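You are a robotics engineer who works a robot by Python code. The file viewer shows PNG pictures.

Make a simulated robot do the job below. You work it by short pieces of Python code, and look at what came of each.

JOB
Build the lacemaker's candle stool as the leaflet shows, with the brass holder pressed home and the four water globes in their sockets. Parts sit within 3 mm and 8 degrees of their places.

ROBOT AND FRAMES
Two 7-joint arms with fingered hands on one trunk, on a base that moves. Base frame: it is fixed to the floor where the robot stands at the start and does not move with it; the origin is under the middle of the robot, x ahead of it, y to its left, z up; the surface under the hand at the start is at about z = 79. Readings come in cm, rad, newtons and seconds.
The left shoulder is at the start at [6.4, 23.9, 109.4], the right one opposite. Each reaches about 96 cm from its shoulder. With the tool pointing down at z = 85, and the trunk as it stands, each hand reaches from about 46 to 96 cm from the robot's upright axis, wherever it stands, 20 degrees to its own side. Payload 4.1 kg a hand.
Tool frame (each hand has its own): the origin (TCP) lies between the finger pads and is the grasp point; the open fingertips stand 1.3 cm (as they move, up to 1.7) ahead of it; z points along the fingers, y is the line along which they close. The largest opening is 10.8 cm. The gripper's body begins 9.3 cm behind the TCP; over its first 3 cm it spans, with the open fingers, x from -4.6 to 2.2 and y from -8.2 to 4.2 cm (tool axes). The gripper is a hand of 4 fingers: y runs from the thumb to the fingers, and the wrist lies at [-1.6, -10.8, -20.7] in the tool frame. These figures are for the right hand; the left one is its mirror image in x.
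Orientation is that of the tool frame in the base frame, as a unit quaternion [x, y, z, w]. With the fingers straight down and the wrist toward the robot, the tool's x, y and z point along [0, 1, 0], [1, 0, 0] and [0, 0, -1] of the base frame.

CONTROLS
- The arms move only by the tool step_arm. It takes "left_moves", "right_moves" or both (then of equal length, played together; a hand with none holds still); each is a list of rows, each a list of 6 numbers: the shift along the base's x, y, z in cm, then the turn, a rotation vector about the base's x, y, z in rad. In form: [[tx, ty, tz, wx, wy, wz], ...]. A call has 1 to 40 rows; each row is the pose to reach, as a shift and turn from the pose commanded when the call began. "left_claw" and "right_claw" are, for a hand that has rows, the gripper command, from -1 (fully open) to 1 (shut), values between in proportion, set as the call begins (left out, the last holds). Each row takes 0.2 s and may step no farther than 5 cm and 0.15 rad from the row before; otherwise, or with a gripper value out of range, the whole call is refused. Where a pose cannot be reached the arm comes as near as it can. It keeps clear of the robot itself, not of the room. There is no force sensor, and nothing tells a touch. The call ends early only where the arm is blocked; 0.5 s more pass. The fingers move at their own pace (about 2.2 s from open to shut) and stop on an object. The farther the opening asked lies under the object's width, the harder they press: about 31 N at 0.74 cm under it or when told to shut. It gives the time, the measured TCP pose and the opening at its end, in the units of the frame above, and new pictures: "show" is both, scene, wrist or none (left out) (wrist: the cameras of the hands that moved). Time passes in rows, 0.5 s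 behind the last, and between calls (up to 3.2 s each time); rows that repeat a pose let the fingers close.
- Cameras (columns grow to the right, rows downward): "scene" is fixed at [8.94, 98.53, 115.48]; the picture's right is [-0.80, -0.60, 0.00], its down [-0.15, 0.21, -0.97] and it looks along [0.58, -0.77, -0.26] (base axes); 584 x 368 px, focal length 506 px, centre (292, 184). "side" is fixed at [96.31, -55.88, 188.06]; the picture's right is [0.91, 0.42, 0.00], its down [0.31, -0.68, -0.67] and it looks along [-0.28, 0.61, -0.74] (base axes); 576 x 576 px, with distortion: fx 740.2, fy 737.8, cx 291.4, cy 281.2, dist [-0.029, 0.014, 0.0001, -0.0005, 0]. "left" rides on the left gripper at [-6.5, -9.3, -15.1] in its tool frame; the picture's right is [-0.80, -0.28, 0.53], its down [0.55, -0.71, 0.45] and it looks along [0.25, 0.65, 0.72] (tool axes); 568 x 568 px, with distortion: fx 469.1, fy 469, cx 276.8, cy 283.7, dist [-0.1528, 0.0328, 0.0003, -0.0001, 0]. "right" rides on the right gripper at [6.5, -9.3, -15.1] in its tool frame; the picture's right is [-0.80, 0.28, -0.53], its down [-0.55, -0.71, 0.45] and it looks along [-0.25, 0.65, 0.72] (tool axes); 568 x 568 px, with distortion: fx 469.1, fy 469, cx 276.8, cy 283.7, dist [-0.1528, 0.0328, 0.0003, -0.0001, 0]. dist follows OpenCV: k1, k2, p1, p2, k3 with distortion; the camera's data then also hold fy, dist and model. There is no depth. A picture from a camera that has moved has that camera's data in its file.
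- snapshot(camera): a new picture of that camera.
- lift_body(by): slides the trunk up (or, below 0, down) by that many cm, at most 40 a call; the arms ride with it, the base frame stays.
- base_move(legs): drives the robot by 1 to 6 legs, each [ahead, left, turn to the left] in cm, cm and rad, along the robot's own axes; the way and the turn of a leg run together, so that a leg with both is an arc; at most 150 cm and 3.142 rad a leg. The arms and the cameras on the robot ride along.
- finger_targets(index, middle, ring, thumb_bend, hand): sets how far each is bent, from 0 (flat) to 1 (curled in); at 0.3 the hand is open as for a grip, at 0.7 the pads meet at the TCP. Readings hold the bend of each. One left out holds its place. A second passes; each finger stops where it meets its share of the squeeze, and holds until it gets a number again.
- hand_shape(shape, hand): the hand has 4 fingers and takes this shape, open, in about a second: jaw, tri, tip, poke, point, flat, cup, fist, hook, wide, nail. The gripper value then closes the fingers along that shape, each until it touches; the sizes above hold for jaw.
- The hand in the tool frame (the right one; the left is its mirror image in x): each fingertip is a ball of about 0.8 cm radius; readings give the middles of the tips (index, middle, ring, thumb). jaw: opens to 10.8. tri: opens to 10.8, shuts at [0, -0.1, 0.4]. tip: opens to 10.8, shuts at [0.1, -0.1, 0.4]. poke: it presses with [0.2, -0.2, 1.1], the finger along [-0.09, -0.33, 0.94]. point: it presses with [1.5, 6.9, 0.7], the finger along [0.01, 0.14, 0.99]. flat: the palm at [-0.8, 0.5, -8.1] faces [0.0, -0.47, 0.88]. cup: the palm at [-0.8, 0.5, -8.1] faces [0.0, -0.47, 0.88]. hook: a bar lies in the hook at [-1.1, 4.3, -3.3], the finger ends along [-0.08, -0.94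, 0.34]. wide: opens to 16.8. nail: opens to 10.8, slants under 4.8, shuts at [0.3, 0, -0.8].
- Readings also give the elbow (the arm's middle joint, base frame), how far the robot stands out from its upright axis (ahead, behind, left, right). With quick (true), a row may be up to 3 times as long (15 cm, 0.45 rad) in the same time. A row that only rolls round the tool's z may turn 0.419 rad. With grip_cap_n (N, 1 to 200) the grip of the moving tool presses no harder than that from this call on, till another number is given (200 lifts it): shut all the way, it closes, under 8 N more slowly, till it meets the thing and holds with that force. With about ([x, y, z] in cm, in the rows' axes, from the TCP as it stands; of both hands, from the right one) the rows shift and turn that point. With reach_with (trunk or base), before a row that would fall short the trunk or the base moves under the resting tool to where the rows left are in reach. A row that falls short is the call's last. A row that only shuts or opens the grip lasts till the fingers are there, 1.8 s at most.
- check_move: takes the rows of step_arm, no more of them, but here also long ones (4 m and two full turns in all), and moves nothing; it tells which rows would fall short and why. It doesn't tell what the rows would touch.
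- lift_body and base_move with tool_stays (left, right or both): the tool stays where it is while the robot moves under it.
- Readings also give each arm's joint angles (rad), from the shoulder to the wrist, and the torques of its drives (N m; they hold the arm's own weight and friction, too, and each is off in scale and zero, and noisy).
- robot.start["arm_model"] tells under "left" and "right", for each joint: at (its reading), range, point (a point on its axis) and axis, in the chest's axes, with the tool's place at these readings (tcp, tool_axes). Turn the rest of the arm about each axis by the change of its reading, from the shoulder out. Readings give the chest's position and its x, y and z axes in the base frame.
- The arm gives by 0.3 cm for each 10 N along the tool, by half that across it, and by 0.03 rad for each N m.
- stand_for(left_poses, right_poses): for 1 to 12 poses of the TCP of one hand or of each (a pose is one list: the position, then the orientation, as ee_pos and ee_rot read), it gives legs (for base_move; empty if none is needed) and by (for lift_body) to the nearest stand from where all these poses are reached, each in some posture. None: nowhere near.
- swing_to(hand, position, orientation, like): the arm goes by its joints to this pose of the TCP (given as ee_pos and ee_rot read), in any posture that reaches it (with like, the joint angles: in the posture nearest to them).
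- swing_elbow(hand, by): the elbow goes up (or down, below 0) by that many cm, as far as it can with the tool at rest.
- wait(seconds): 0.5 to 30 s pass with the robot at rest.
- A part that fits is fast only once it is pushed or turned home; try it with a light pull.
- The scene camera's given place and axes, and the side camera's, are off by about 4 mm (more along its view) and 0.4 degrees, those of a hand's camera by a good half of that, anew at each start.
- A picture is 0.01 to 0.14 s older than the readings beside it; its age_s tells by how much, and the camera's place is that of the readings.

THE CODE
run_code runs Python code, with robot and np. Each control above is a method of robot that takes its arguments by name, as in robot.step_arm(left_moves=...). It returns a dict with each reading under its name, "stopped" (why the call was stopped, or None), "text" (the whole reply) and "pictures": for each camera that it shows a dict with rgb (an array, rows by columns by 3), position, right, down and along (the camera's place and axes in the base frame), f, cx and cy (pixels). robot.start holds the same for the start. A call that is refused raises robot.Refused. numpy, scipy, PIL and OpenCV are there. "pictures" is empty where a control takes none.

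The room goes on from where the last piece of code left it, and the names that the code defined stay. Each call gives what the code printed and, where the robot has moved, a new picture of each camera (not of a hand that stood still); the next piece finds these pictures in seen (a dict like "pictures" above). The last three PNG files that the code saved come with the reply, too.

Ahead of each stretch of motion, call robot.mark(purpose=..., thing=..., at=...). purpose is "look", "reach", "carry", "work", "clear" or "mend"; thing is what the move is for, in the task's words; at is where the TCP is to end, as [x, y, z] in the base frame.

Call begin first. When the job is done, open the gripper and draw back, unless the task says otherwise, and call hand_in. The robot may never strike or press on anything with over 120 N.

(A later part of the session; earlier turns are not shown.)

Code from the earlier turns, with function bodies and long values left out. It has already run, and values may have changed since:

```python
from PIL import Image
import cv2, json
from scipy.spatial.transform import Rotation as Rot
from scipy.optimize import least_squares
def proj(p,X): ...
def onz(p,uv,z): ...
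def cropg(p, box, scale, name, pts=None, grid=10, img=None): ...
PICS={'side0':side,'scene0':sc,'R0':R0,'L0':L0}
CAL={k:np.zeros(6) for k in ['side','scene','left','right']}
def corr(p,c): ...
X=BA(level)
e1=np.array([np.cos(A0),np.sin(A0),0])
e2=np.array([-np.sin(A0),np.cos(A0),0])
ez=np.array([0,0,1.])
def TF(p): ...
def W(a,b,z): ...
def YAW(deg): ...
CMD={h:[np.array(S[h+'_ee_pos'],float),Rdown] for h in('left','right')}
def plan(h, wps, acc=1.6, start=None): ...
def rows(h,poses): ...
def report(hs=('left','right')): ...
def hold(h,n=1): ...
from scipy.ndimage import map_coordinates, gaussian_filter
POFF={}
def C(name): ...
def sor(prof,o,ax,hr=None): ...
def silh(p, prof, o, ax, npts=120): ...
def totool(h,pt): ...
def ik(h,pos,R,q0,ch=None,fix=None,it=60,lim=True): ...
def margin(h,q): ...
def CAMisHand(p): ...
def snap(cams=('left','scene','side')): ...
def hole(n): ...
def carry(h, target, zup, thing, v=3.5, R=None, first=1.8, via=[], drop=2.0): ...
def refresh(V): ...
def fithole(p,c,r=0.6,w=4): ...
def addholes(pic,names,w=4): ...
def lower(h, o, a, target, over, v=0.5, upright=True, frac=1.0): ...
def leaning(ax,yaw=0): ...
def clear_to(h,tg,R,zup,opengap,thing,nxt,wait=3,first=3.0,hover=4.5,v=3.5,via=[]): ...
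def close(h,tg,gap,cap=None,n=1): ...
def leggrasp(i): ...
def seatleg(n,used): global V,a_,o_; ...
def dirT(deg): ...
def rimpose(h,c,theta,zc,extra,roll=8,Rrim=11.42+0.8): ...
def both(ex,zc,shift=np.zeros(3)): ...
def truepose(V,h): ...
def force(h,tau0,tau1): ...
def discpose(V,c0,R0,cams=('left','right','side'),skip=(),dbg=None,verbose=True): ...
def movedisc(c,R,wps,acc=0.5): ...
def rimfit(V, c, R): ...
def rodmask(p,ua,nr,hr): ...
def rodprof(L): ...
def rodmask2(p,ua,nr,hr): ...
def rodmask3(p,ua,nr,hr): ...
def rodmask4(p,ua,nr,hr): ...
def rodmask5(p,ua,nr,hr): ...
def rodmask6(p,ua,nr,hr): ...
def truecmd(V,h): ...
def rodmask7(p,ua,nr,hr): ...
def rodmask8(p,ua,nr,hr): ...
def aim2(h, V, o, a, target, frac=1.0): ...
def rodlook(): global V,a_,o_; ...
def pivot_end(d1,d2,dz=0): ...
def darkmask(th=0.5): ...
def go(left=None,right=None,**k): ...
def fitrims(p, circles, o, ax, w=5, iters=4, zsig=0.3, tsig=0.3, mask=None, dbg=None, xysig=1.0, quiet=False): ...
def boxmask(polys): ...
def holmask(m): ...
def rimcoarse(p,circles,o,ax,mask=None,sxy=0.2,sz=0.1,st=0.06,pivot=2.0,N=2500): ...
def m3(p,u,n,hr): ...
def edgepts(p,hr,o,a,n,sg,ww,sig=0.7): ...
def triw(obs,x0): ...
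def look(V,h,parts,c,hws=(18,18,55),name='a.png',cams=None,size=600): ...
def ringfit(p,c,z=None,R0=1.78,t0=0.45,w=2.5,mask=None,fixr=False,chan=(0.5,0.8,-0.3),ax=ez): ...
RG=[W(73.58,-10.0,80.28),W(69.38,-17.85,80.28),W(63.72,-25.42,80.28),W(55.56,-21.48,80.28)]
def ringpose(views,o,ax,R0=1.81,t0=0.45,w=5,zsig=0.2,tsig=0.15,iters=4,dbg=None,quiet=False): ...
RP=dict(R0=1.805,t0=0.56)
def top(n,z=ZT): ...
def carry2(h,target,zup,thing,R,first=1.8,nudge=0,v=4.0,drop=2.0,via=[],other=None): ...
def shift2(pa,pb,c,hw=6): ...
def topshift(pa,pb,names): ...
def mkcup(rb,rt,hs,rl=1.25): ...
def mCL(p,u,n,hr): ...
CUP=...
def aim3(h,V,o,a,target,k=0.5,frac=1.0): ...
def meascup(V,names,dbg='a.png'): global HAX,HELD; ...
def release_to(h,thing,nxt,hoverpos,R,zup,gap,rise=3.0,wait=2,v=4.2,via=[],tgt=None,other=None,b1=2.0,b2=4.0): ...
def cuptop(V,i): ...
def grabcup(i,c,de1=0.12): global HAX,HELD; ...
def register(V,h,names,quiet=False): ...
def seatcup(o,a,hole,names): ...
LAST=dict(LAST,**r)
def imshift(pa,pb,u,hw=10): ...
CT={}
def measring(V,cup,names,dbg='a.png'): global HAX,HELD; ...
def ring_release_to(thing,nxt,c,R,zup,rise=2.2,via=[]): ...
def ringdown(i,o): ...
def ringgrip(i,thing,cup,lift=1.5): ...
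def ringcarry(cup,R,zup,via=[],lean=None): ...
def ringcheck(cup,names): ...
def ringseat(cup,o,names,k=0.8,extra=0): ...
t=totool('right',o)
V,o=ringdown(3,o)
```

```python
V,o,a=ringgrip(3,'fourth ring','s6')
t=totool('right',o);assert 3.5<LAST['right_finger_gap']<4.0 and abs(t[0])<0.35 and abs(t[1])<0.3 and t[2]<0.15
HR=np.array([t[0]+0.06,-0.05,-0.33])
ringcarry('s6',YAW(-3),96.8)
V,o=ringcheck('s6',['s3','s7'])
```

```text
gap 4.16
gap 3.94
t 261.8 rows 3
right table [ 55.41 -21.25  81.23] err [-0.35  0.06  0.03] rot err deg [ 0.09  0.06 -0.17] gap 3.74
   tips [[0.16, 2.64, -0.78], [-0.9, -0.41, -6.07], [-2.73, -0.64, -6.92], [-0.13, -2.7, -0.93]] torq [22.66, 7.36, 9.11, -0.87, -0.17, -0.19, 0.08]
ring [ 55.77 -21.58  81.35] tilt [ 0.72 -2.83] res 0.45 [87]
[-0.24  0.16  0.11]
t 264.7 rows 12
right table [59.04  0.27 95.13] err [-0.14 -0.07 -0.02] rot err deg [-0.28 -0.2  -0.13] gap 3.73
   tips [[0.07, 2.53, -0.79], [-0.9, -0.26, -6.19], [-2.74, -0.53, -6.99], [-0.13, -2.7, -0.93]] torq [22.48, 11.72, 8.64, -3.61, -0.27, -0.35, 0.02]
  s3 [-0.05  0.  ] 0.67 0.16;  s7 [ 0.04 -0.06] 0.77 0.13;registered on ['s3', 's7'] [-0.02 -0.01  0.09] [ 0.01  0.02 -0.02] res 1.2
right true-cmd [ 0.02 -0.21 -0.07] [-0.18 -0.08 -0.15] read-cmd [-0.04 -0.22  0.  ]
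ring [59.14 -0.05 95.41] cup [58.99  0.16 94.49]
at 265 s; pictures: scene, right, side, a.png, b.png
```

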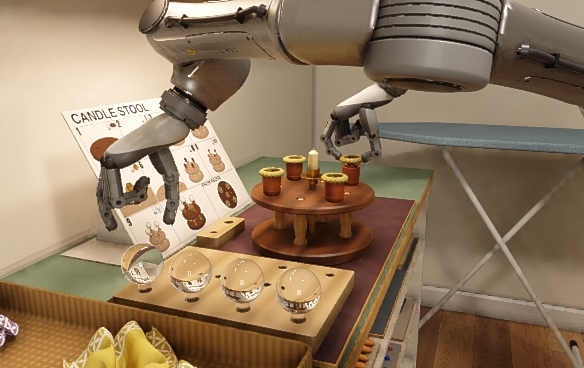

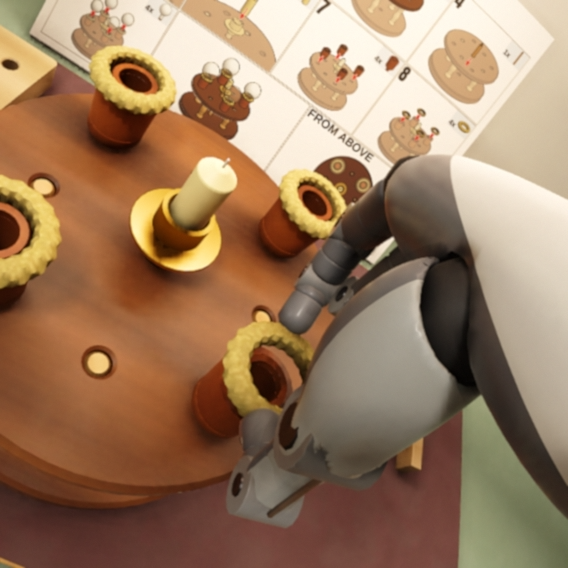

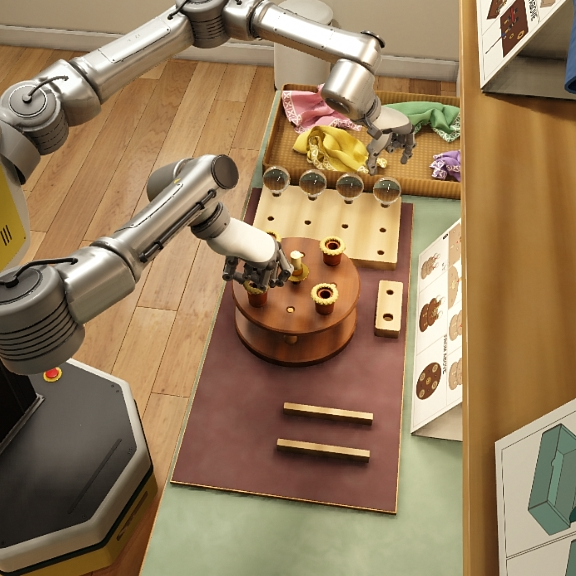

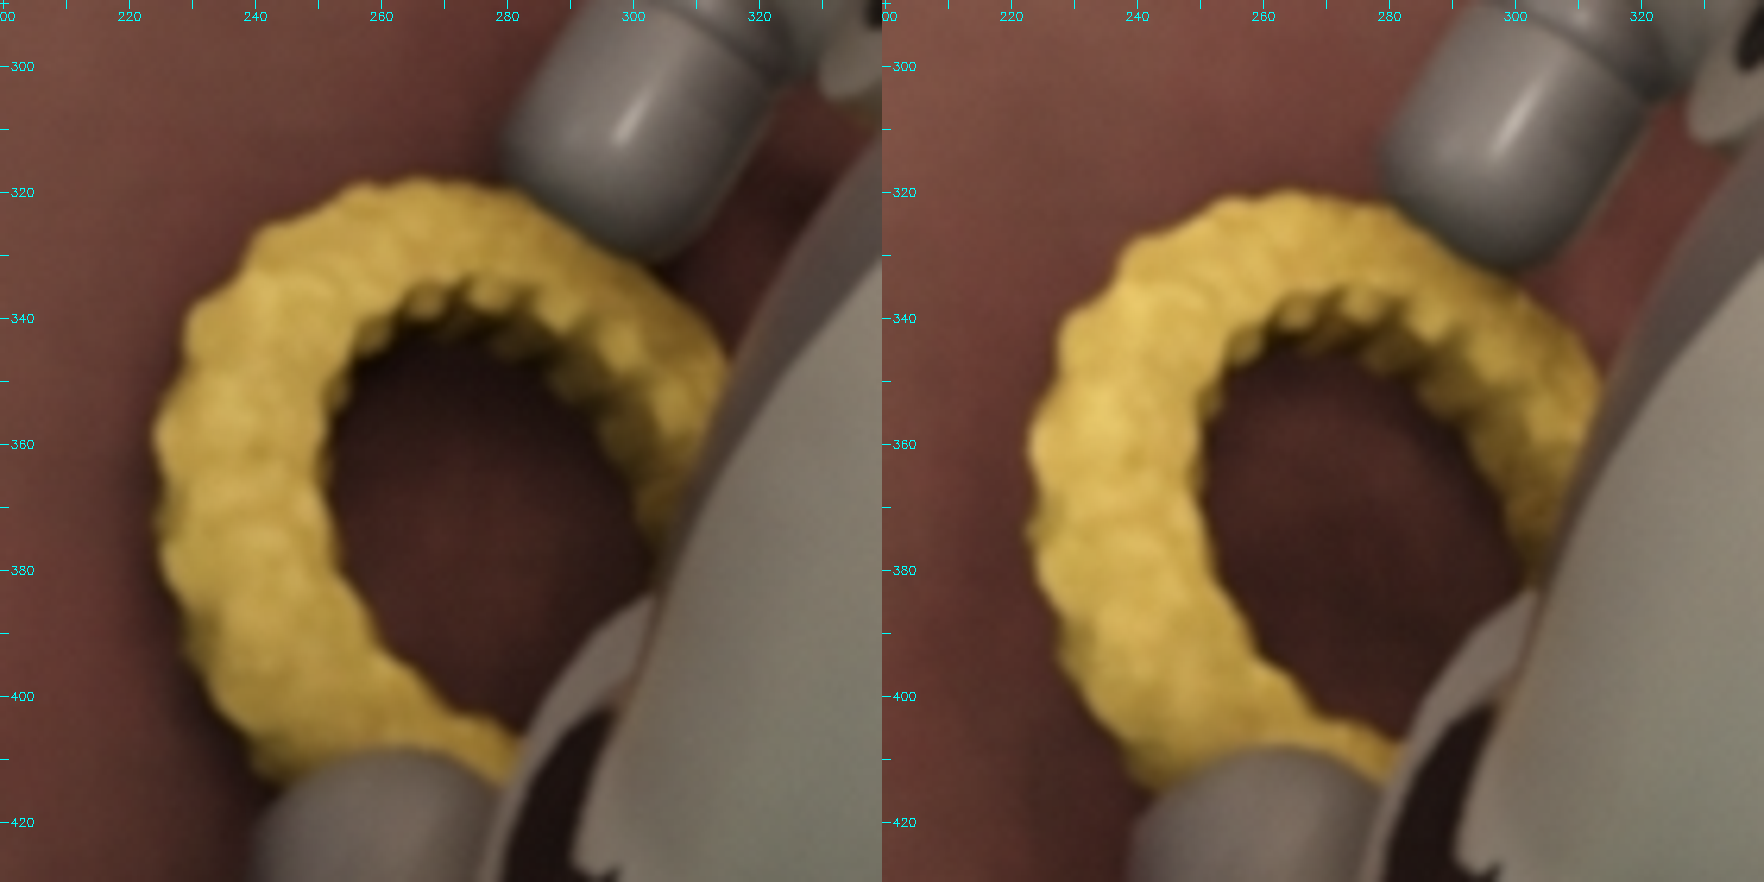

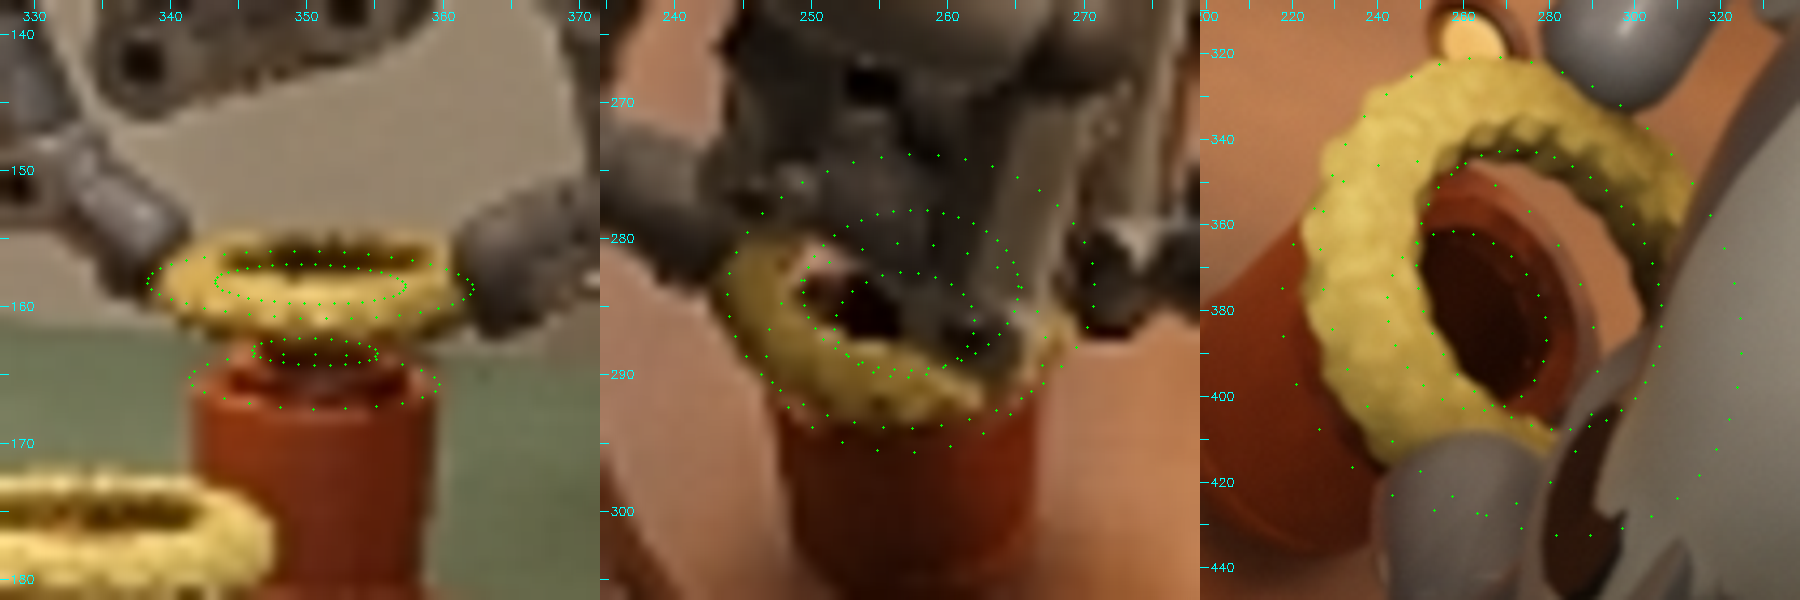

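```python
V,o,F=ringseat('s6',W(59.03,0.02,95.45),['s3'],k=0.8,extra=0.03*e1)
```

```text
t 265.7 rows 3
right table [59.    0.41 94.24] err [-0.18 -0.04  0.06] rot err deg [-0.28 -0.2   0.04] gap 3.75
   tips [[0.07, 2.53, -0.79], [-0.9, -0.26, -6.19], [-2.74, -0.53, -6.99], [-0.13, -2.7, -0.93]] torq [22.16, 10.43, 8.51, -3.46, -0.12, -0.32, 0.08]
  s3 [0.01 0.11] 0.68 0.21;registered on ['s3'] [0.07 0.05 0.02] [ 0.02 -0.04  0.01] res 0.3
right true-cmd [-0.09 -0.14  0.16] [-0.23 -0.32 -0.05] read-cmd [-0.08 -0.04  0.15]
[59.02  0.13 94.68] [ 0.14  1.59 -1.44]
at 266 s; pictures: scene, right, side, b.png
```

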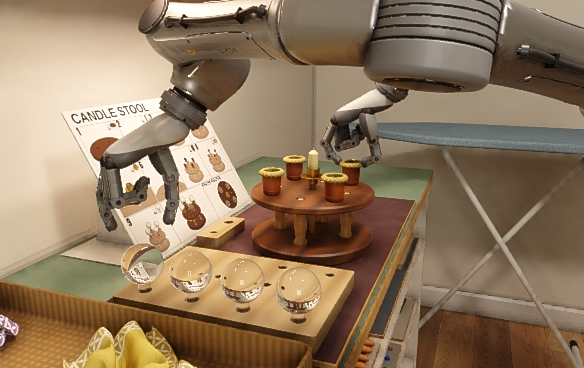

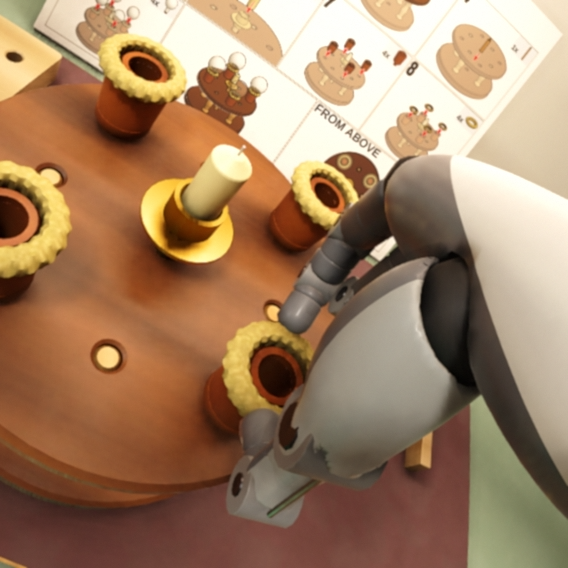

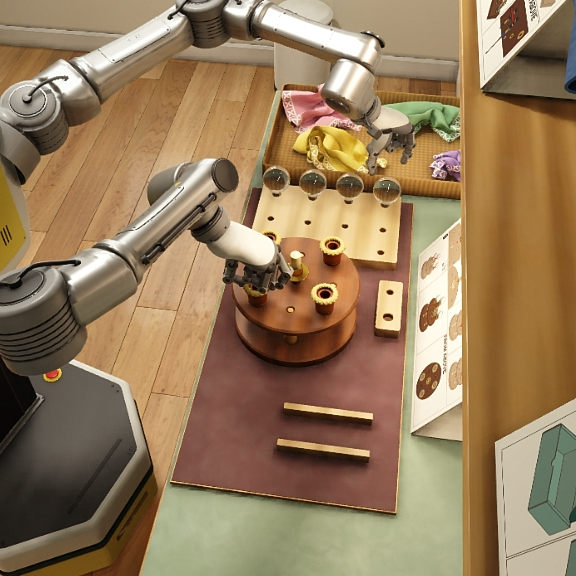

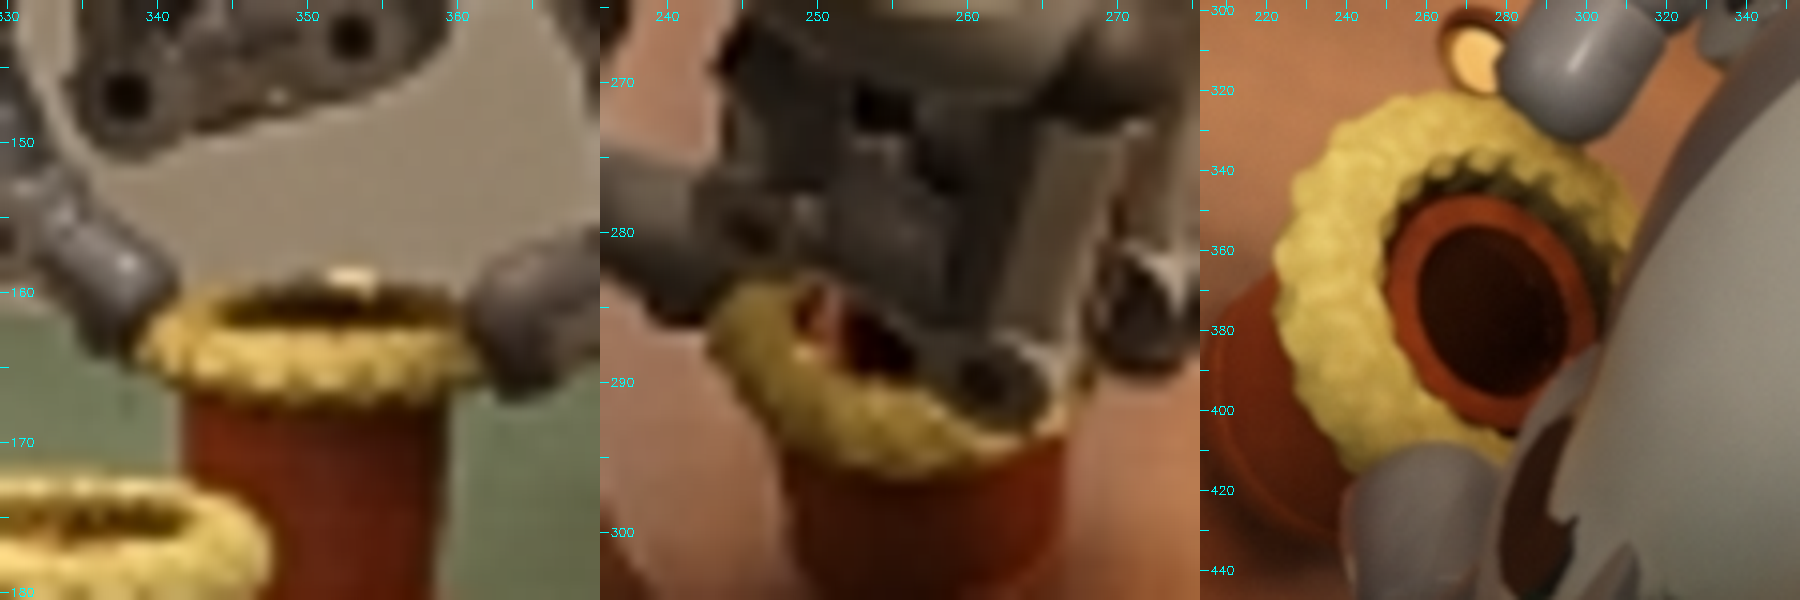

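```python
pic=V['right'];pR,RR=truepose(V,'right')
def campic(pos,R):
    D=R*RR.inv();q=dict(pic);q['position']=pos+D.apply(pic['position']-pR)
    for k in('right','down','along'): q[k]=D.apply(pic[k])
    return q
print(pic.keys())
p0,r0=CMD['right']
for (a_,b_,z_,yw) in[(46,-10,92,25),(45,-12,93,30),(47,-14,92,30),(48,-14,94,25),(46,-12,95,20),(48,-16,92,35),(44,-12,94,25)]:
    tp=W(a_,b_,z_);q=campic(tp,YAW(yw))
    uv=proj(q,[CT[n]+[0,0,1.0] for n in('s0','s2','s6','s8')]);v=[TF(CT[n]+[0,0,1]-q['position']) for n in('s0','s2','s6','s8')]
    ps=plan('right',[(p0+[0,0,3],None,4,2),(tp+[0,0,4],YAW(yw),4,2),(tp,None,4)])
    print((a_,b_,z_,yw),'cam',TF(q['position']).round(0),uv.round(0).tolist(),'bearing',[int(np.degrees(np.arctan2(x[1],x[0]))) for x in v],'elev',[int(np.degrees(np.arctan2(-x[2],np.hypot(x[0],x[1])))) for x in v],robot.check_move(right_moves=rows('right',ps))['text'][:70].split('\n')[0])
```

```text
dict_keys(['position', 'right', 'down', 'along', 'f', 'cx', 'cy', 'fy', 'dist', 'model', 'age_s', 'rgb'])
(46, -10, 92, 25) cam [ 35.  -8. 107.] [[213.0, -56.0], [315.0, -39.0], [333.0, 80.0], [411.0, 68.0]] bearing [39, 29, 18, 13] elev [20, 15, 24, 17] every row is in reach
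(45, -12, 93, 30) cam [ 34. -11. 108.] [[232.0, -45.0], [330.0, -23.0], [332.0, 80.0], [414.0, 78.0]] bearing [42, 31, 24, 17] elev [20, 16, 24, 17] every row is in reach
(47, -14, 92, 30) cam [ 36. -13. 107.] [[201.0, -82.0], [309.0, -52.0], [303.0, 43.0], [396.0, 50.0]] bearing [46, 35, 29, 20] elev [18, 14, 23, 17] every row is in reach
(48, -14, 94, 25) cam [ 37. -12. 109.] [[140.0, -70.0], [256.0, -53.0], [250.0, 58.0], [348.0, 49.0]] bearing [47, 35, 29, 20] elev [22, 18, 27, 20] every row is in reach
(46, -12, 95, 20) cam [ 35.  -9. 110.] [[141.0, -47.0], [248.0, -43.0], [261.0, 80.0], [345.0, 58.0]] bearing [41, 30, 21, 14] elev [24, 19, 29, 21] every row is in reach
(48, -16, 92, 35) cam [ 37. -16. 107.] [[209.0, -86.0], [319.0, -49.0], [298.0, 31.0], [398.0, 50.0]] bearing [51, 39, 36, 25] elev [17, 14, 22, 16] every row is in reach
(44, -12, 94, 25) cam [ 33. -10. 109.] [[203.0, -46.0], [300.0, -32.0], [310.0, 77.0], [387.0, 66.0]] bearing [39, 30, 21, 15] elev [21, 17, 25, 18] every row is in reach
at 266 s; pictures: scene, side
```

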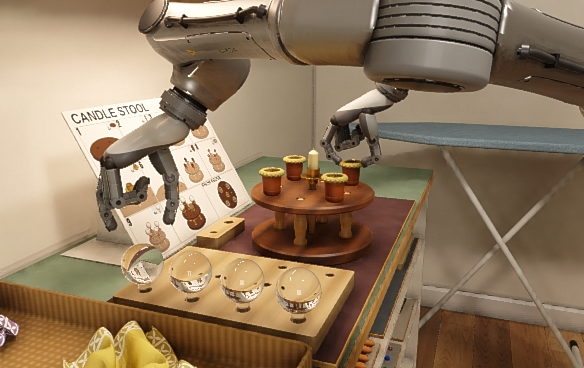

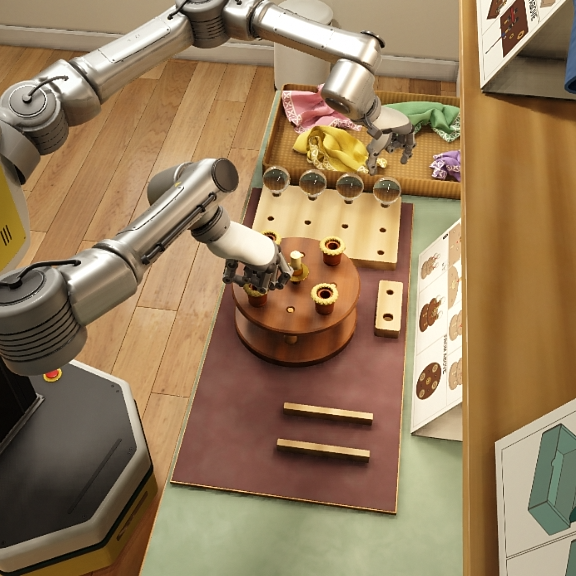

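```python
def YP(yw,pt):
    ax=Rot.from_rotvec(ez*np.radians(yw)).apply(e2);return Rot.from_rotvec(-ax*np.radians(pt))*YAW(yw)
for (a_,b_,z_,yw,pt) in[(44,-12,97,25,22),(44,-14,96,28,22),(43,-10,97,22,25),(45,-14,97,30,25),(42,-10,96,25,22),(44,-12,97,32,25)]:
    tp=W(a_,b_,z_);q=campic(tp,YP(yw,pt))
    uv=proj(q,[CT[n]+[0,0,1.0] for n in('s0','s2','s6','s8')]);v=[TF(CT[n]+[0,0,1]-q['position']) for n in('s0','s2','s6','s8')]
    ps=plan('right',[(p0+[0,0,3],None,4,2),(tp,YP(yw,pt),4)])
    print((a_,b_,z_,yw,pt),'cam',TF(q['position']).round(0),uv.round(0).tolist(),'bearing',[int(np.degrees(np.arctan2(x[1],x[0]))) for x in v],'elev',[int(np.degrees(np.arctan2(-x[2],np.hypot(x[0],x[1])))) for x in v],robot.check_move(right_moves=rows('right',ps))['text'][:170].split('\n')[0])
    qq,err,el=ik('right',tp,YP(yw,pt),LAST['right_joint angles'],fix=2);print('   ',qq,round(margin('right',qq),2),TF(el))
```

```text
(44, -12, 97, 25, 22) cam [ 28. -12. 107.] [[128.0, 93.0], [205.0, 109.0], [226.0, 187.0], [285.0, 184.0]] bearing [38, 29, 22, 16] elev [16, 13, 19, 15] every row is in reach
    [ 1.76  1.   -1.39  2.45 -2.38  1.02 -1.65] 0.06 [ 26.19 -52.08 124.03]
(44, -14, 96, 28, 22) cam [ 28. -15. 106.] [[136.0, 76.0], [213.0, 99.0], [227.0, 166.0], [290.0, 172.0]] bearing [41, 32, 26, 19] elev [14, 12, 17, 13] every row is in reach
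    [ 1.69  1.09 -1.39  2.44 -2.38  0.9  -1.76] 0.07 [ 23.68 -54.74 122.38]
(43, -10, 97, 22, 25) cam [ 27. -10. 107.] [[129.0, 114.0], [198.0, 127.0], [232.0, 208.0], [282.0, 200.0]] bearing [33, 26, 16, 12] elev [16, 12, 18, 13] every row is in reach
    [ 1.79  0.89 -1.39  2.51 -2.47  1.2  -1.47] 0.0 [ 29.11 -48.98 124.51]
(45, -14, 97, 30, 25) cam [ 29. -16. 107.] [[125.0, 103.0], [203.0, 127.0], [213.0, 191.0], [278.0, 198.0]] bearing [42, 33, 28, 21] elev [15, 12, 18, 13] every row is in reach
    [ 1.68  1.12 -1.39  2.43 -2.42  0.83 -1.77] 0.08 [ 22.78 -55.36 122.37]
(42, -10, 96, 25, 22) cam [ 26. -10. 106.] [[166.0, 100.0], [233.0, 115.0], [264.0, 194.0], [314.0, 189.0]] bearing [33, 26, 17, 13] elev [15, 12, 17, 13] every row is in reach
    [ 1.77  0.91 -1.39  2.51 -2.42  1.13 -1.54] 0.0 [ 28.66 -49.73 124.  ]
(44, -12, 97, 32, 25) cam [ 28. -14. 107.] [[157.0, 124.0], [230.0, 146.0], [244.0, 214.0], [305.0, 218.0]] bearing [40, 31, 25, 18] elev [15, 12, 17, 13] every row is in reach
    [ 1.7   1.07 -1.39  2.45 -2.44  0.85 -1.74] 0.06 [ 24.28 -54.16 122.76]
at 266 s; pictures: scene, side
```

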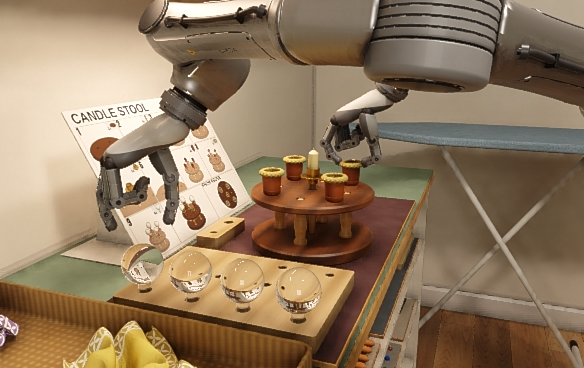

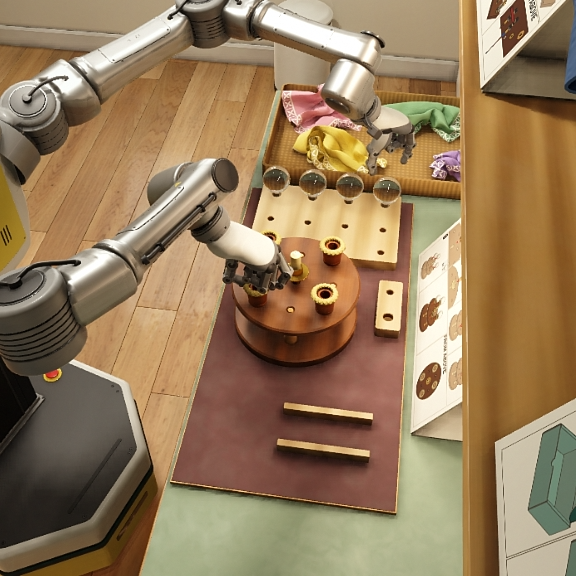

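```python
tp=W(46.5,-14.5,93.5);Rr=YP(27,23);q=campic(tp,Rr)
print(proj(q,[CT[n]+[0,0,1.0] for n in('s0','s2','s6','s8')]).round(0).tolist(),TF(q['position']))
qq,err,el=ik('right',tp,Rr,LAST['right_joint angles'],fix=2);print(qq,margin('right',qq))
p0,r0=CMD['right']
robot.mark(purpose='clear',thing='fourth ring',at=[float(x) for x in tp])
ps=hold('right',3)+plan('right',[(p0+[0,0,2.6],r0,1.2,0.5),(W(55,-5,98.3),None,3.0,3),(tp,Rr,3.8)])
for x in ps: print(TF(x[0]))
go(right=ps,rgap=6.0)
robot.mark(purpose='reach',thing='first globe',at=[float(x) for x in X['glo3']+[0,0,0.4]])
r=robot.hand_shape(shape='tri',hand='left');LAST=dict(LAST,**r)
V=snap(['left','right','side','scene']);report()
```

```text
[[118.0, 40.0], [202.0, 72.0], [217.0, 133.0], [285.0, 147.0]] [ 30.67 -15.39 103.62]
[ 1.6   1.06 -1.39  2.39 -2.48  0.89 -1.77] 0.12181318444926781
[59.18  0.45 94.18]
[59.18  0.45 94.18]
[59.18  0.45 94.18]
[59.18  0.45 95.22]
[59.17  0.44 96.43]
[58.01 -1.08 97.21]
[56.21 -3.41 97.82]
[54.41 -5.62 97.77]
[53.21 -7.   97.29]
[51.72 -8.66 96.45]
[ 50.24 -10.32  95.61]
[ 48.76 -11.98  94.78]
[ 47.57 -13.3   94.1 ]
[ 46.82 -14.14  93.68]
[ 46.5 -14.5  93.5]
t 270.0 rows 15
right table [ 46.31 -14.53  93.65] err [-0.19 -0.03  0.15] rot err deg [ 0.   -0.16 -0.11] gap 5.98
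   tips [[-0.04, 3.81, -0.16], [-0.98, -0.4, -5.11], [-2.71, -0.61, -6.01], [-0.28, -3.8, -0.27]] torq [18.38, 5.67, 8.29, -2.87, -0.31, -0.4, -0.06]
left table [79.36 37.76 93.1 ] err [-0.18 -0.07  0.1 ] rot err deg [-0.29  0.05 -0.27] gap 10.19
   tips [[-0.95, 6.12, 0.4], [0.92, 5.56, 0.39], [2.71, -0.64, -5.97], [0.65, -6.1, 0.2]] torq [19.53, 11.12, 9.39, -1.58, 0.22, -0.24, -0.03]
right table [ 46.39 -14.55  93.86] err [-0.11 -0.05  0.36] rot err deg [-0.11  0.01 -0.14] gap 5.98
   tips [[-0.04, 3.81, -0.16], [-0.98, -0.4, -5.11], [-2.71, -0.61, -6.01], [-0.28, -3.8, -0.27]] torq [19.33, 5.97, 7.78, -2.32, -0.51, -0.38, 0.0]
at 271 s; pictures: scene, right, left, side
```

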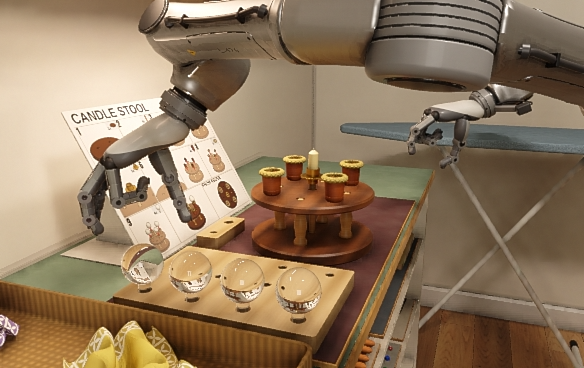

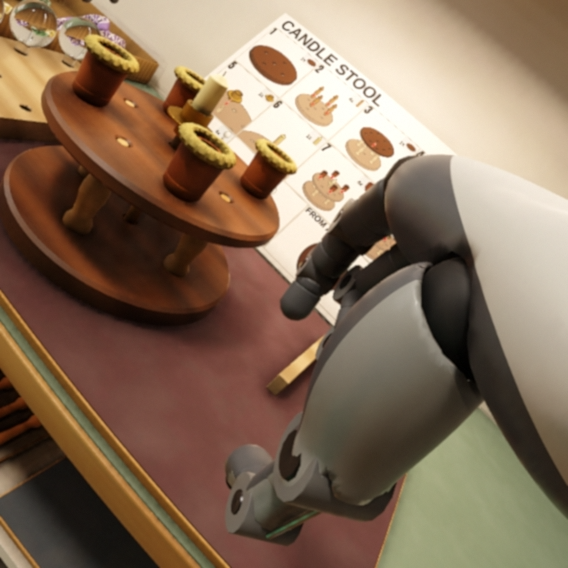

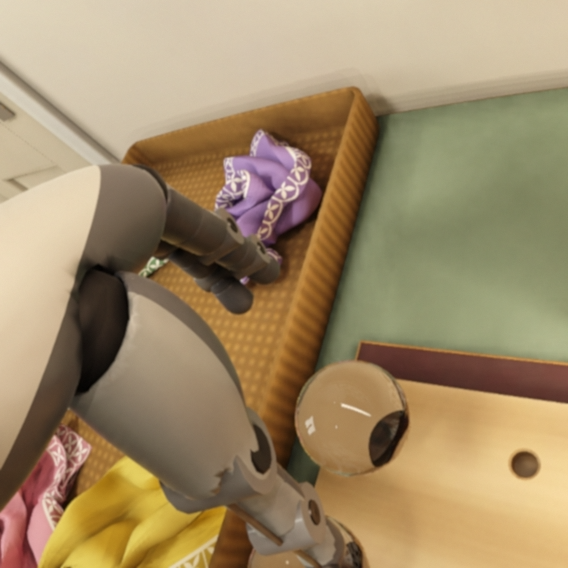

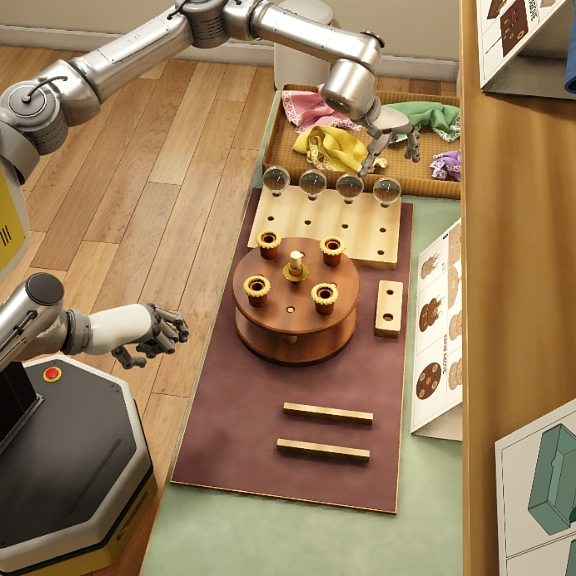

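```python
def fitsph(views,c,r,w=4,fixr=False,iters=3,mask=None,dbg=None):
    x=np.r_[c,r];ang=np.linspace(0,2*np.pi,90,endpoint=False)
    def model(p,x,dr=0):
        v=x[:3]-p['position'];d=np.linalg.norm(v);v/=d;A=np.cross(v,ez);A/=np.linalg.norm(A);B=np.cross(v,A);rr=(r if fixr else x[3])+dr
        return x[:3]-v*rr*rr/d+rr*np.sqrt(1-rr*rr/d/d)*(np.cos(ang)[:,None]*A+np.sin(ang)[:,None]*B)
    for it in range(iters):
        D=[]
        for p,wv in views:
            G=[gaussian_filter(p['rgb'][...,k].astype(float),0.7) for k in range(3)]
            P3=model(p,x);u=proj(p,P3);n=proj(p,model(p,x,0.01))-u;n/=np.linalg.norm(n,axis=1,keepdims=True)
            ppc=p['f']/np.linalg.norm(x[:3]-p['position']);ww=max(1.3,(w if it==0 else 2.0)*min(1,ppc/15))
            s=np.arange(-ww,ww+.01,0.1);q=u[:,None]+n[:,None]*s[None,:,None]
            pr=np.stack([map_coordinates(g,[q[...,1],q[...,0]],order=3,mode='nearest') for g in G],-1);e=np.linalg.norm(np.gradient(pr,axis=1)*10,axis=-1)
            e=e*(1+0.25*s/ww)
            k=e.argmax(1);st=e.max(1);ok=(k>0)&(k<len(s)-1)&(u>2).all(1)&(u[:,0]<G[0].shape[1]-3)&(u[:,1]<G[0].shape[0]-3)
            if mask is not None: ok&=mask(p,u,P3-x[:3])
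            D.append((p,ok,n,u+n*s[k][:,None],wv*np.sqrt(np.clip(st/12,0,1))))
        f=lambda y: np.concatenate([(((proj(p,model(p,y))-t)*n).sum(1)*wt)[ok] for p,ok,n,t,wt in D]+[(y-np.r_[c,r])/np.array([1,1,0.5,0.3])])
        res=least_squares(f,x,loss='cauchy',f_scale=0.5);x=res.x
    print('sphere',TF(x[:3]),round(x[3],3),'res',np.median(np.abs(res.fun)).round(2),[int(d[1].sum()) for d in D])
    if dbg:
        ims=[]
        for p,ok,n,t,wt in D:
            u=proj(p,model(p,x));cc=u.mean(0);hw=int(np.ptp(u,axis=0).max()*0.8)+3;box=(int(cc[0])-hw,int(cc[1])-hw,int(cc[0])+hw,int(cc[1])+hw);sc_=600/(2*hw)
            im=cropg(p,box,sc_,None,u,grid=0)
            for q in t[ok]: cv2.circle(im,(int((q[0]-box[0]+.5)*sc_),int((q[1]-box[1]+.5)*sc_)),1,(0,120,255),-1)
            ims.append(cv2.resize(im,(600,600)))
        Image.fromarray(np.hstack(ims[:3])).save(dbg)
    return x[:3],x[3]
for i in range(3): fitsph([(V['scene'],1),(V['side'],1)],X['glo%d'%i],2.7)
c,r_=fitsph([(V['left'],1),(V['scene'],1),(V['side'],1)],X['glo3'],2.7,dbg='a.png')
cropg(V['scene'],(110,235,330,335),8,'b.png')
```

```text
sphere [56.15 37.82 86.32] 2.902 res 0.25 [78, 85]
sphere [63.86 37.9  86.5 ] 2.807 res 0.48 [81, 73]
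sphere [71.74 37.75 86.37] 2.882 res 0.35 [77, 67]
sphere [79.48 37.81 86.4 ] 2.807 res 0.4 [62, 64, 74]
at 271 s; pictures: a.png, b.png
```

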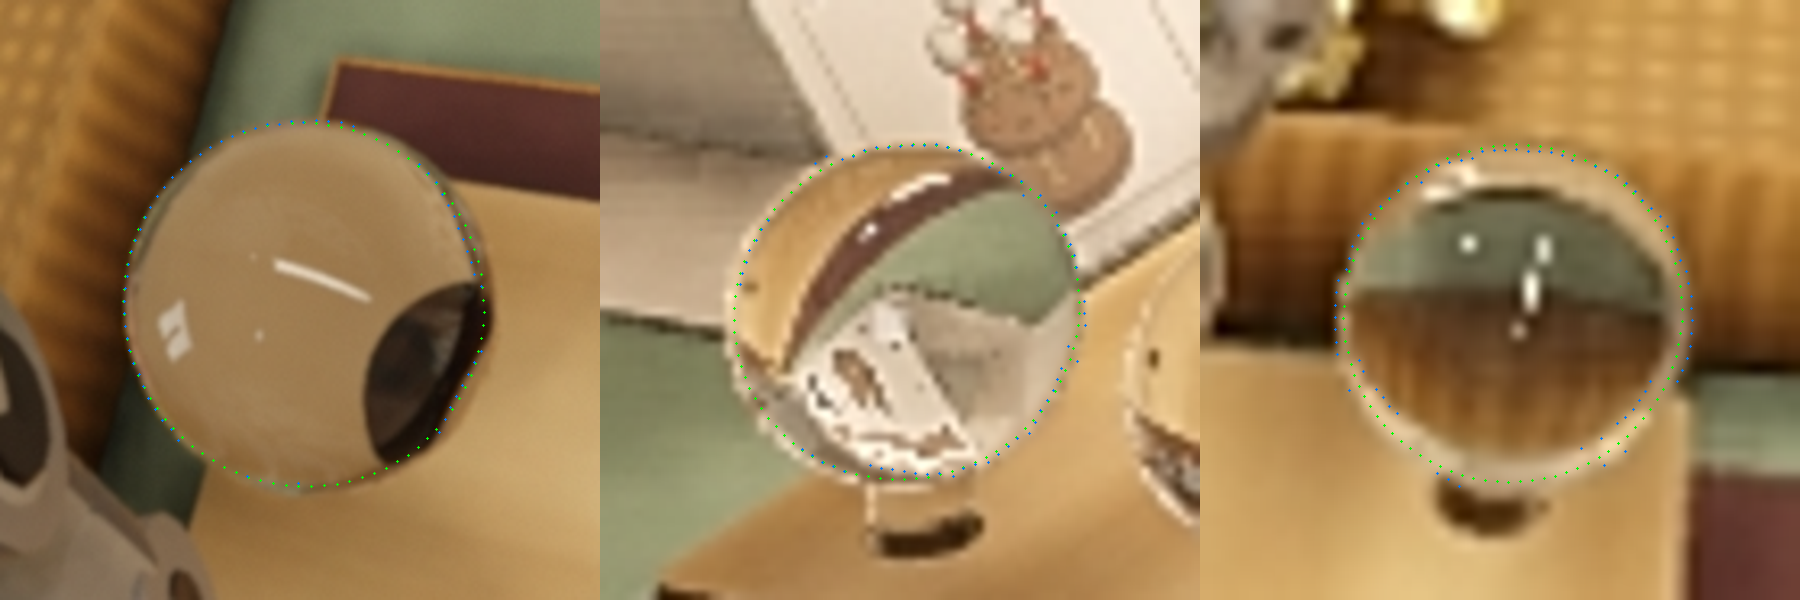

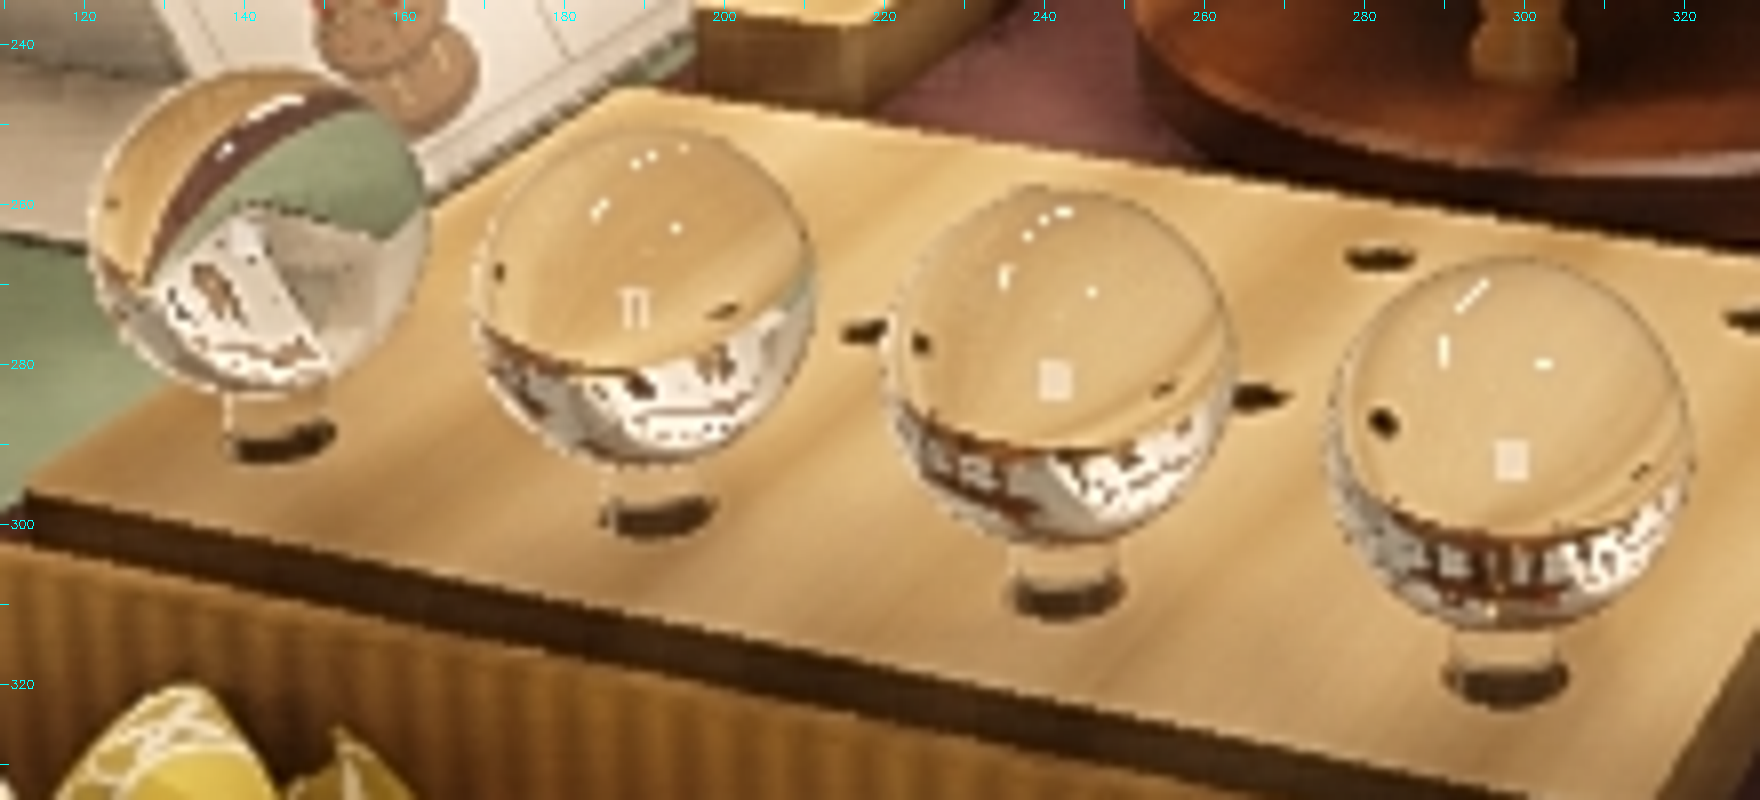

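```python
for z in(82,83,84,85,86,87):
    print(z,TF(onz(V['scene'],[[60,295],[280,339]],z)).round(1).tolist(),TF(onz(V['side'],[[290,168],[440,182]],z)).round(1).tolist())
Image.fromarray(np.hstack([cropg(V['side'],(250,130,470,230),4,None)])).save('b.png')
kR='R'+V['tag']
def regR(V,cups,dbg='a.png'):
    k='R'+V['tag'];p0=corr(PICS[k],CAL['right']);x=np.zeros(6)
    G=[gaussian_filter(p0['rgb'][...,j].astype(float),0.8) for j in range(3)]
    parts=[(CUP[4:8],CT[n]-4.05*ez,lambda hr:(hr[:,0]>0.6)&(hr[:,0]<3.0)) for n in cups]+[([(0,0.85),(4.15,0.85)],W(64.72,5.98,93.2),lambda hr:(hr[:,0]>1.7)&(hr[:,0]<4.0)),([(-1.2,11.42),(-1.1,11.5),(-0.2,11.5),(0,11.35)],top('s4'),lambda hr:hr[:,0]>-9)]
    for it in range(4):
        p=corr(p0,x);D=[]
        for prof,o,sel in parts:
            hr,nr=silh(p,prof,o,ez,160);m=sel(hr);hr,nr=hr[m],nr[m];P3=sor(prof,o,ez,hr);u=proj(p,P3)
            ww=[5,3,2,1.5][it];s=np.arange(-ww,ww+.01,0.1);q=u[:,None]+nr[:,None]*s[None,:,None]
            pr=np.stack([map_coordinates(g,[q[...,1],q[...,0]],order=3,mode='nearest') for g in G],-1);e=np.linalg.norm(np.gradient(pr,axis=1)*10,axis=-1)
            kk=e.argmax(1);ok=(kk>0)&(kk<len(s)-1)&(u>2).all(1);D.append((P3[ok],nr[ok],(u+nr*s[kk][:,None])[ok],np.sqrt(np.clip(e.max(1)[ok]/15,0,1))))
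        P3,N,T,Wt=[np.concatenate([d[j] for d in D]) for j in range(4)]
        r=least_squares(lambda y: np.r_[((proj(corr(p0,y),P3)-T)*N).sum(1)*Wt,y/np.array([.15]*3+[.004]*3)],x,loss='cauchy',f_scale=0.5);x=r.x
    POFF[k]=x;V['right']=C(k);print('right cam',x[:3],np.degrees(x[3:]),np.median(np.abs(r.fun)).round(2))
    if dbg: cropg(V['right'],(30,15,320,260),5,dbg,proj(V['right'],P3))
    return x
xR=regR(V,['s0','s2','s6','s8'])
RCAM={k:v for k,v in V['right'].items() if k!='rgb'};RREF=V['right']['rgb'].copy()
```

```text
82 [[90.0, 43.0, 82.0], [56.7, 42.6, 82.0]] [[57.7, 47.1, 82.0], [91.1, 47.3, 82.0]]
83 [[88.4, 44.4, 83.0], [56.1, 44.1, 83.0]] [[57.9, 45.9, 83.0], [91.0, 46.1, 83.0]]
84 [[86.9, 45.9, 84.0], [55.5, 45.6, 84.0]] [[58.1, 44.7, 84.0], [90.9, 44.8, 84.0]]
85 [[85.3, 47.4, 85.0], [54.9, 47.0, 85.0]] [[58.3, 43.5, 85.0], [90.7, 43.6, 85.0]]
86 [[83.7, 48.9, 86.0], [54.3, 48.5, 86.0]] [[58.4, 42.3, 86.0], [90.6, 42.4, 86.0]]
87 [[82.1, 50.3, 87.0], [53.7, 50.0, 87.0]] [[58.6, 41.1, 87.0], [90.5, 41.2, 87.0]]
right cam [-0.05  0.   -0.16] [ 0.07  0.04 -0.02] 0.31
at 271 s; pictures: b.png, a.png
```

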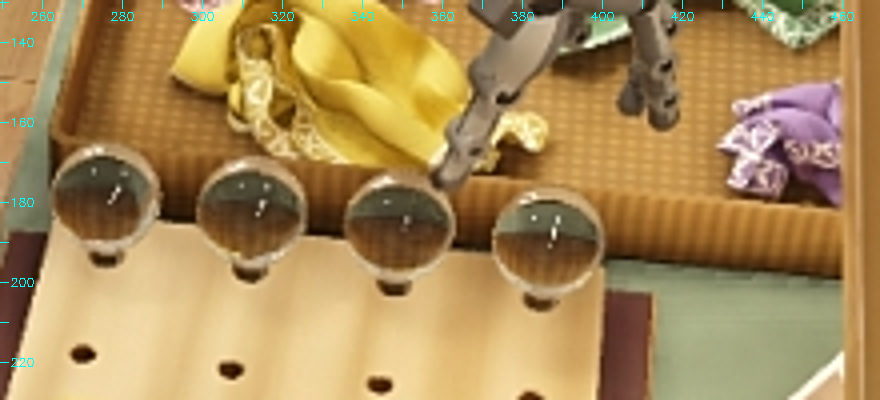

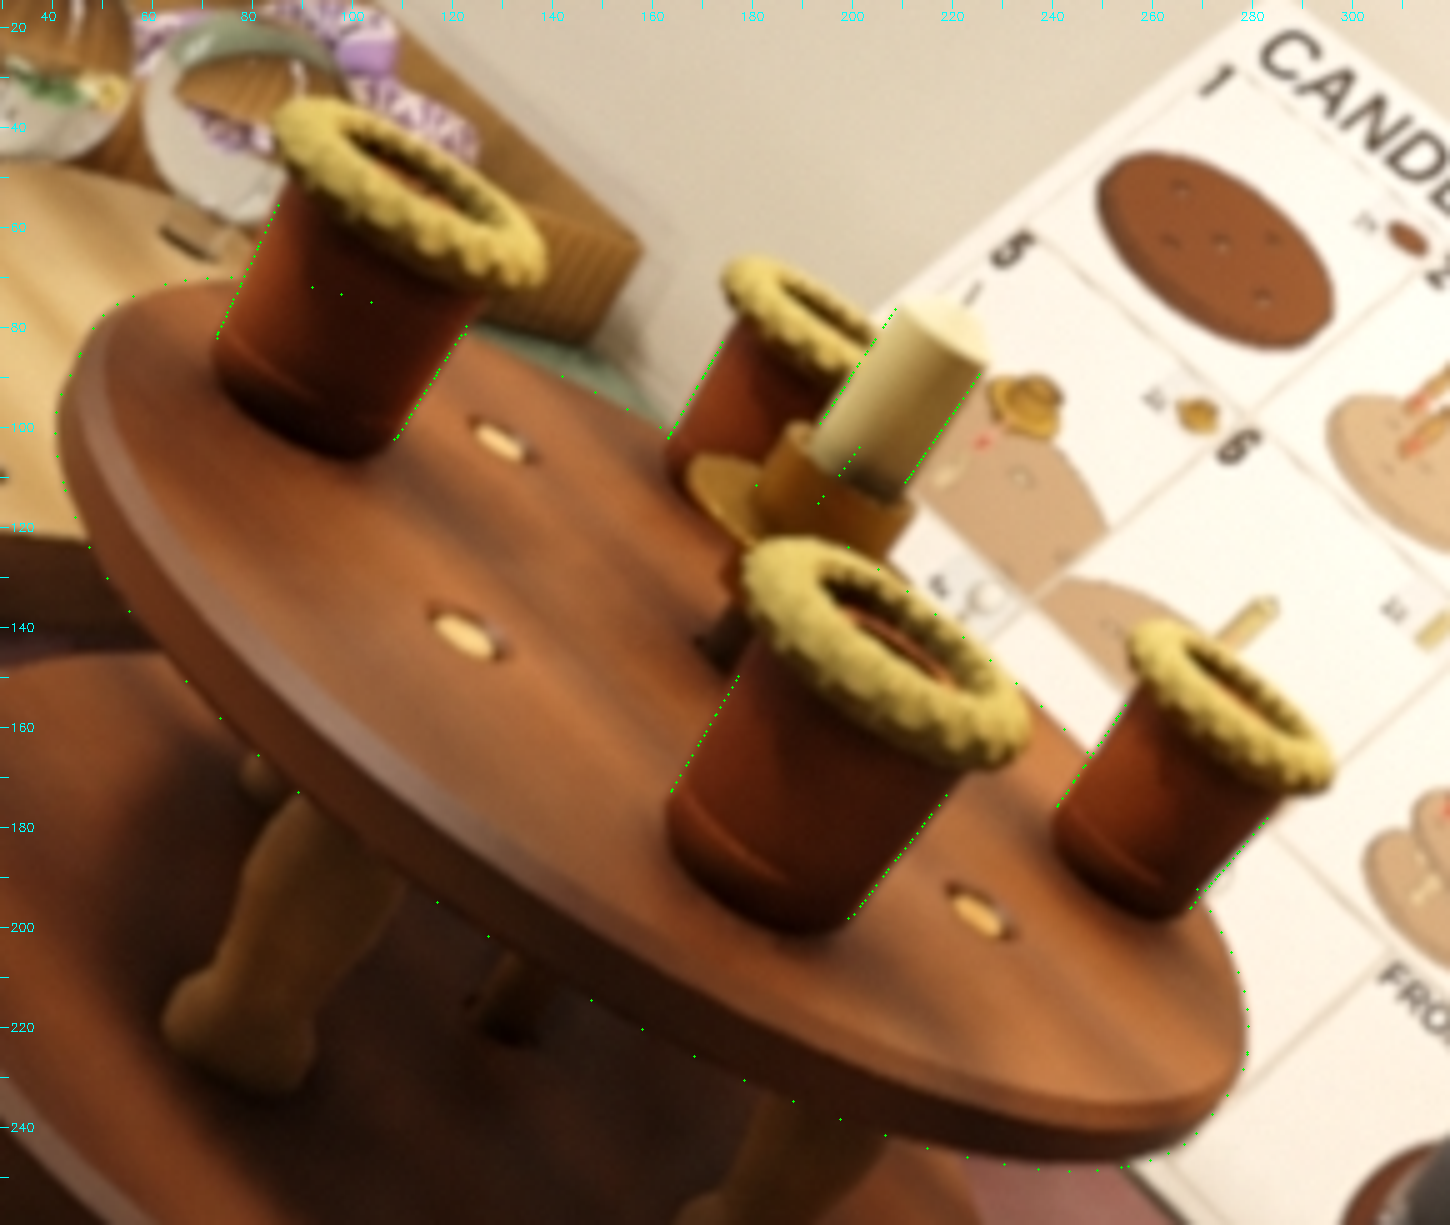

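```python
GR=2.88
GC=[W(56.12,37.81,86.35),W(63.9,37.85,86.35),W(71.73,37.81,86.35),W(79.5,37.82,86.35)]
tg=GC[3]+[0,0,0.22]+0.12*e1+0.04*e2
go(left=plan('left',[(tg+[0,0,2.5],None,1.5,0.5),(tg,None,1.1)]),lgap=7.0,cap=10)
V=snap(['left','side','scene'])
def mGL(p,u,d):
    if CAMisHand(p): return (u[:,0]>240)&(u[:,1]<420)&~((u[:,0]<300)&(u[:,1]<345))|(u[:,0]>325)
    return d[:,2]<0.8 if p['f']<600 else np.ones(len(u),bool)
c,_=fitsph([(V['left'],1),(V['scene'],1),(V['side'],.5)],GC[3],GR,fixr=True,mask=mGL,dbg='a.png');print(totool('left',c))
```

```text
t 272.8 rows 6
left table [79.62 37.73 86.58] err [ 0.   -0.13  0.01] rot err deg [-0.19 -0.29 -0.28] gap 7.09
   tips [[-0.85, 4.26, 0.54], [0.87, 4.27, 0.34], [2.71, -0.64, -5.97], [0.47, -4.29, 0.26]] torq [20.31, 12.78, 9.27, -1.51, 0.26, -0.15, -0.09]
sphere [79.65 37.8  86.3 ] 2.88 res 0.18 [30, 51, 80]
[0.04 0.13 0.24]
at 273 s; pictures: scene, left, side, a.png
```

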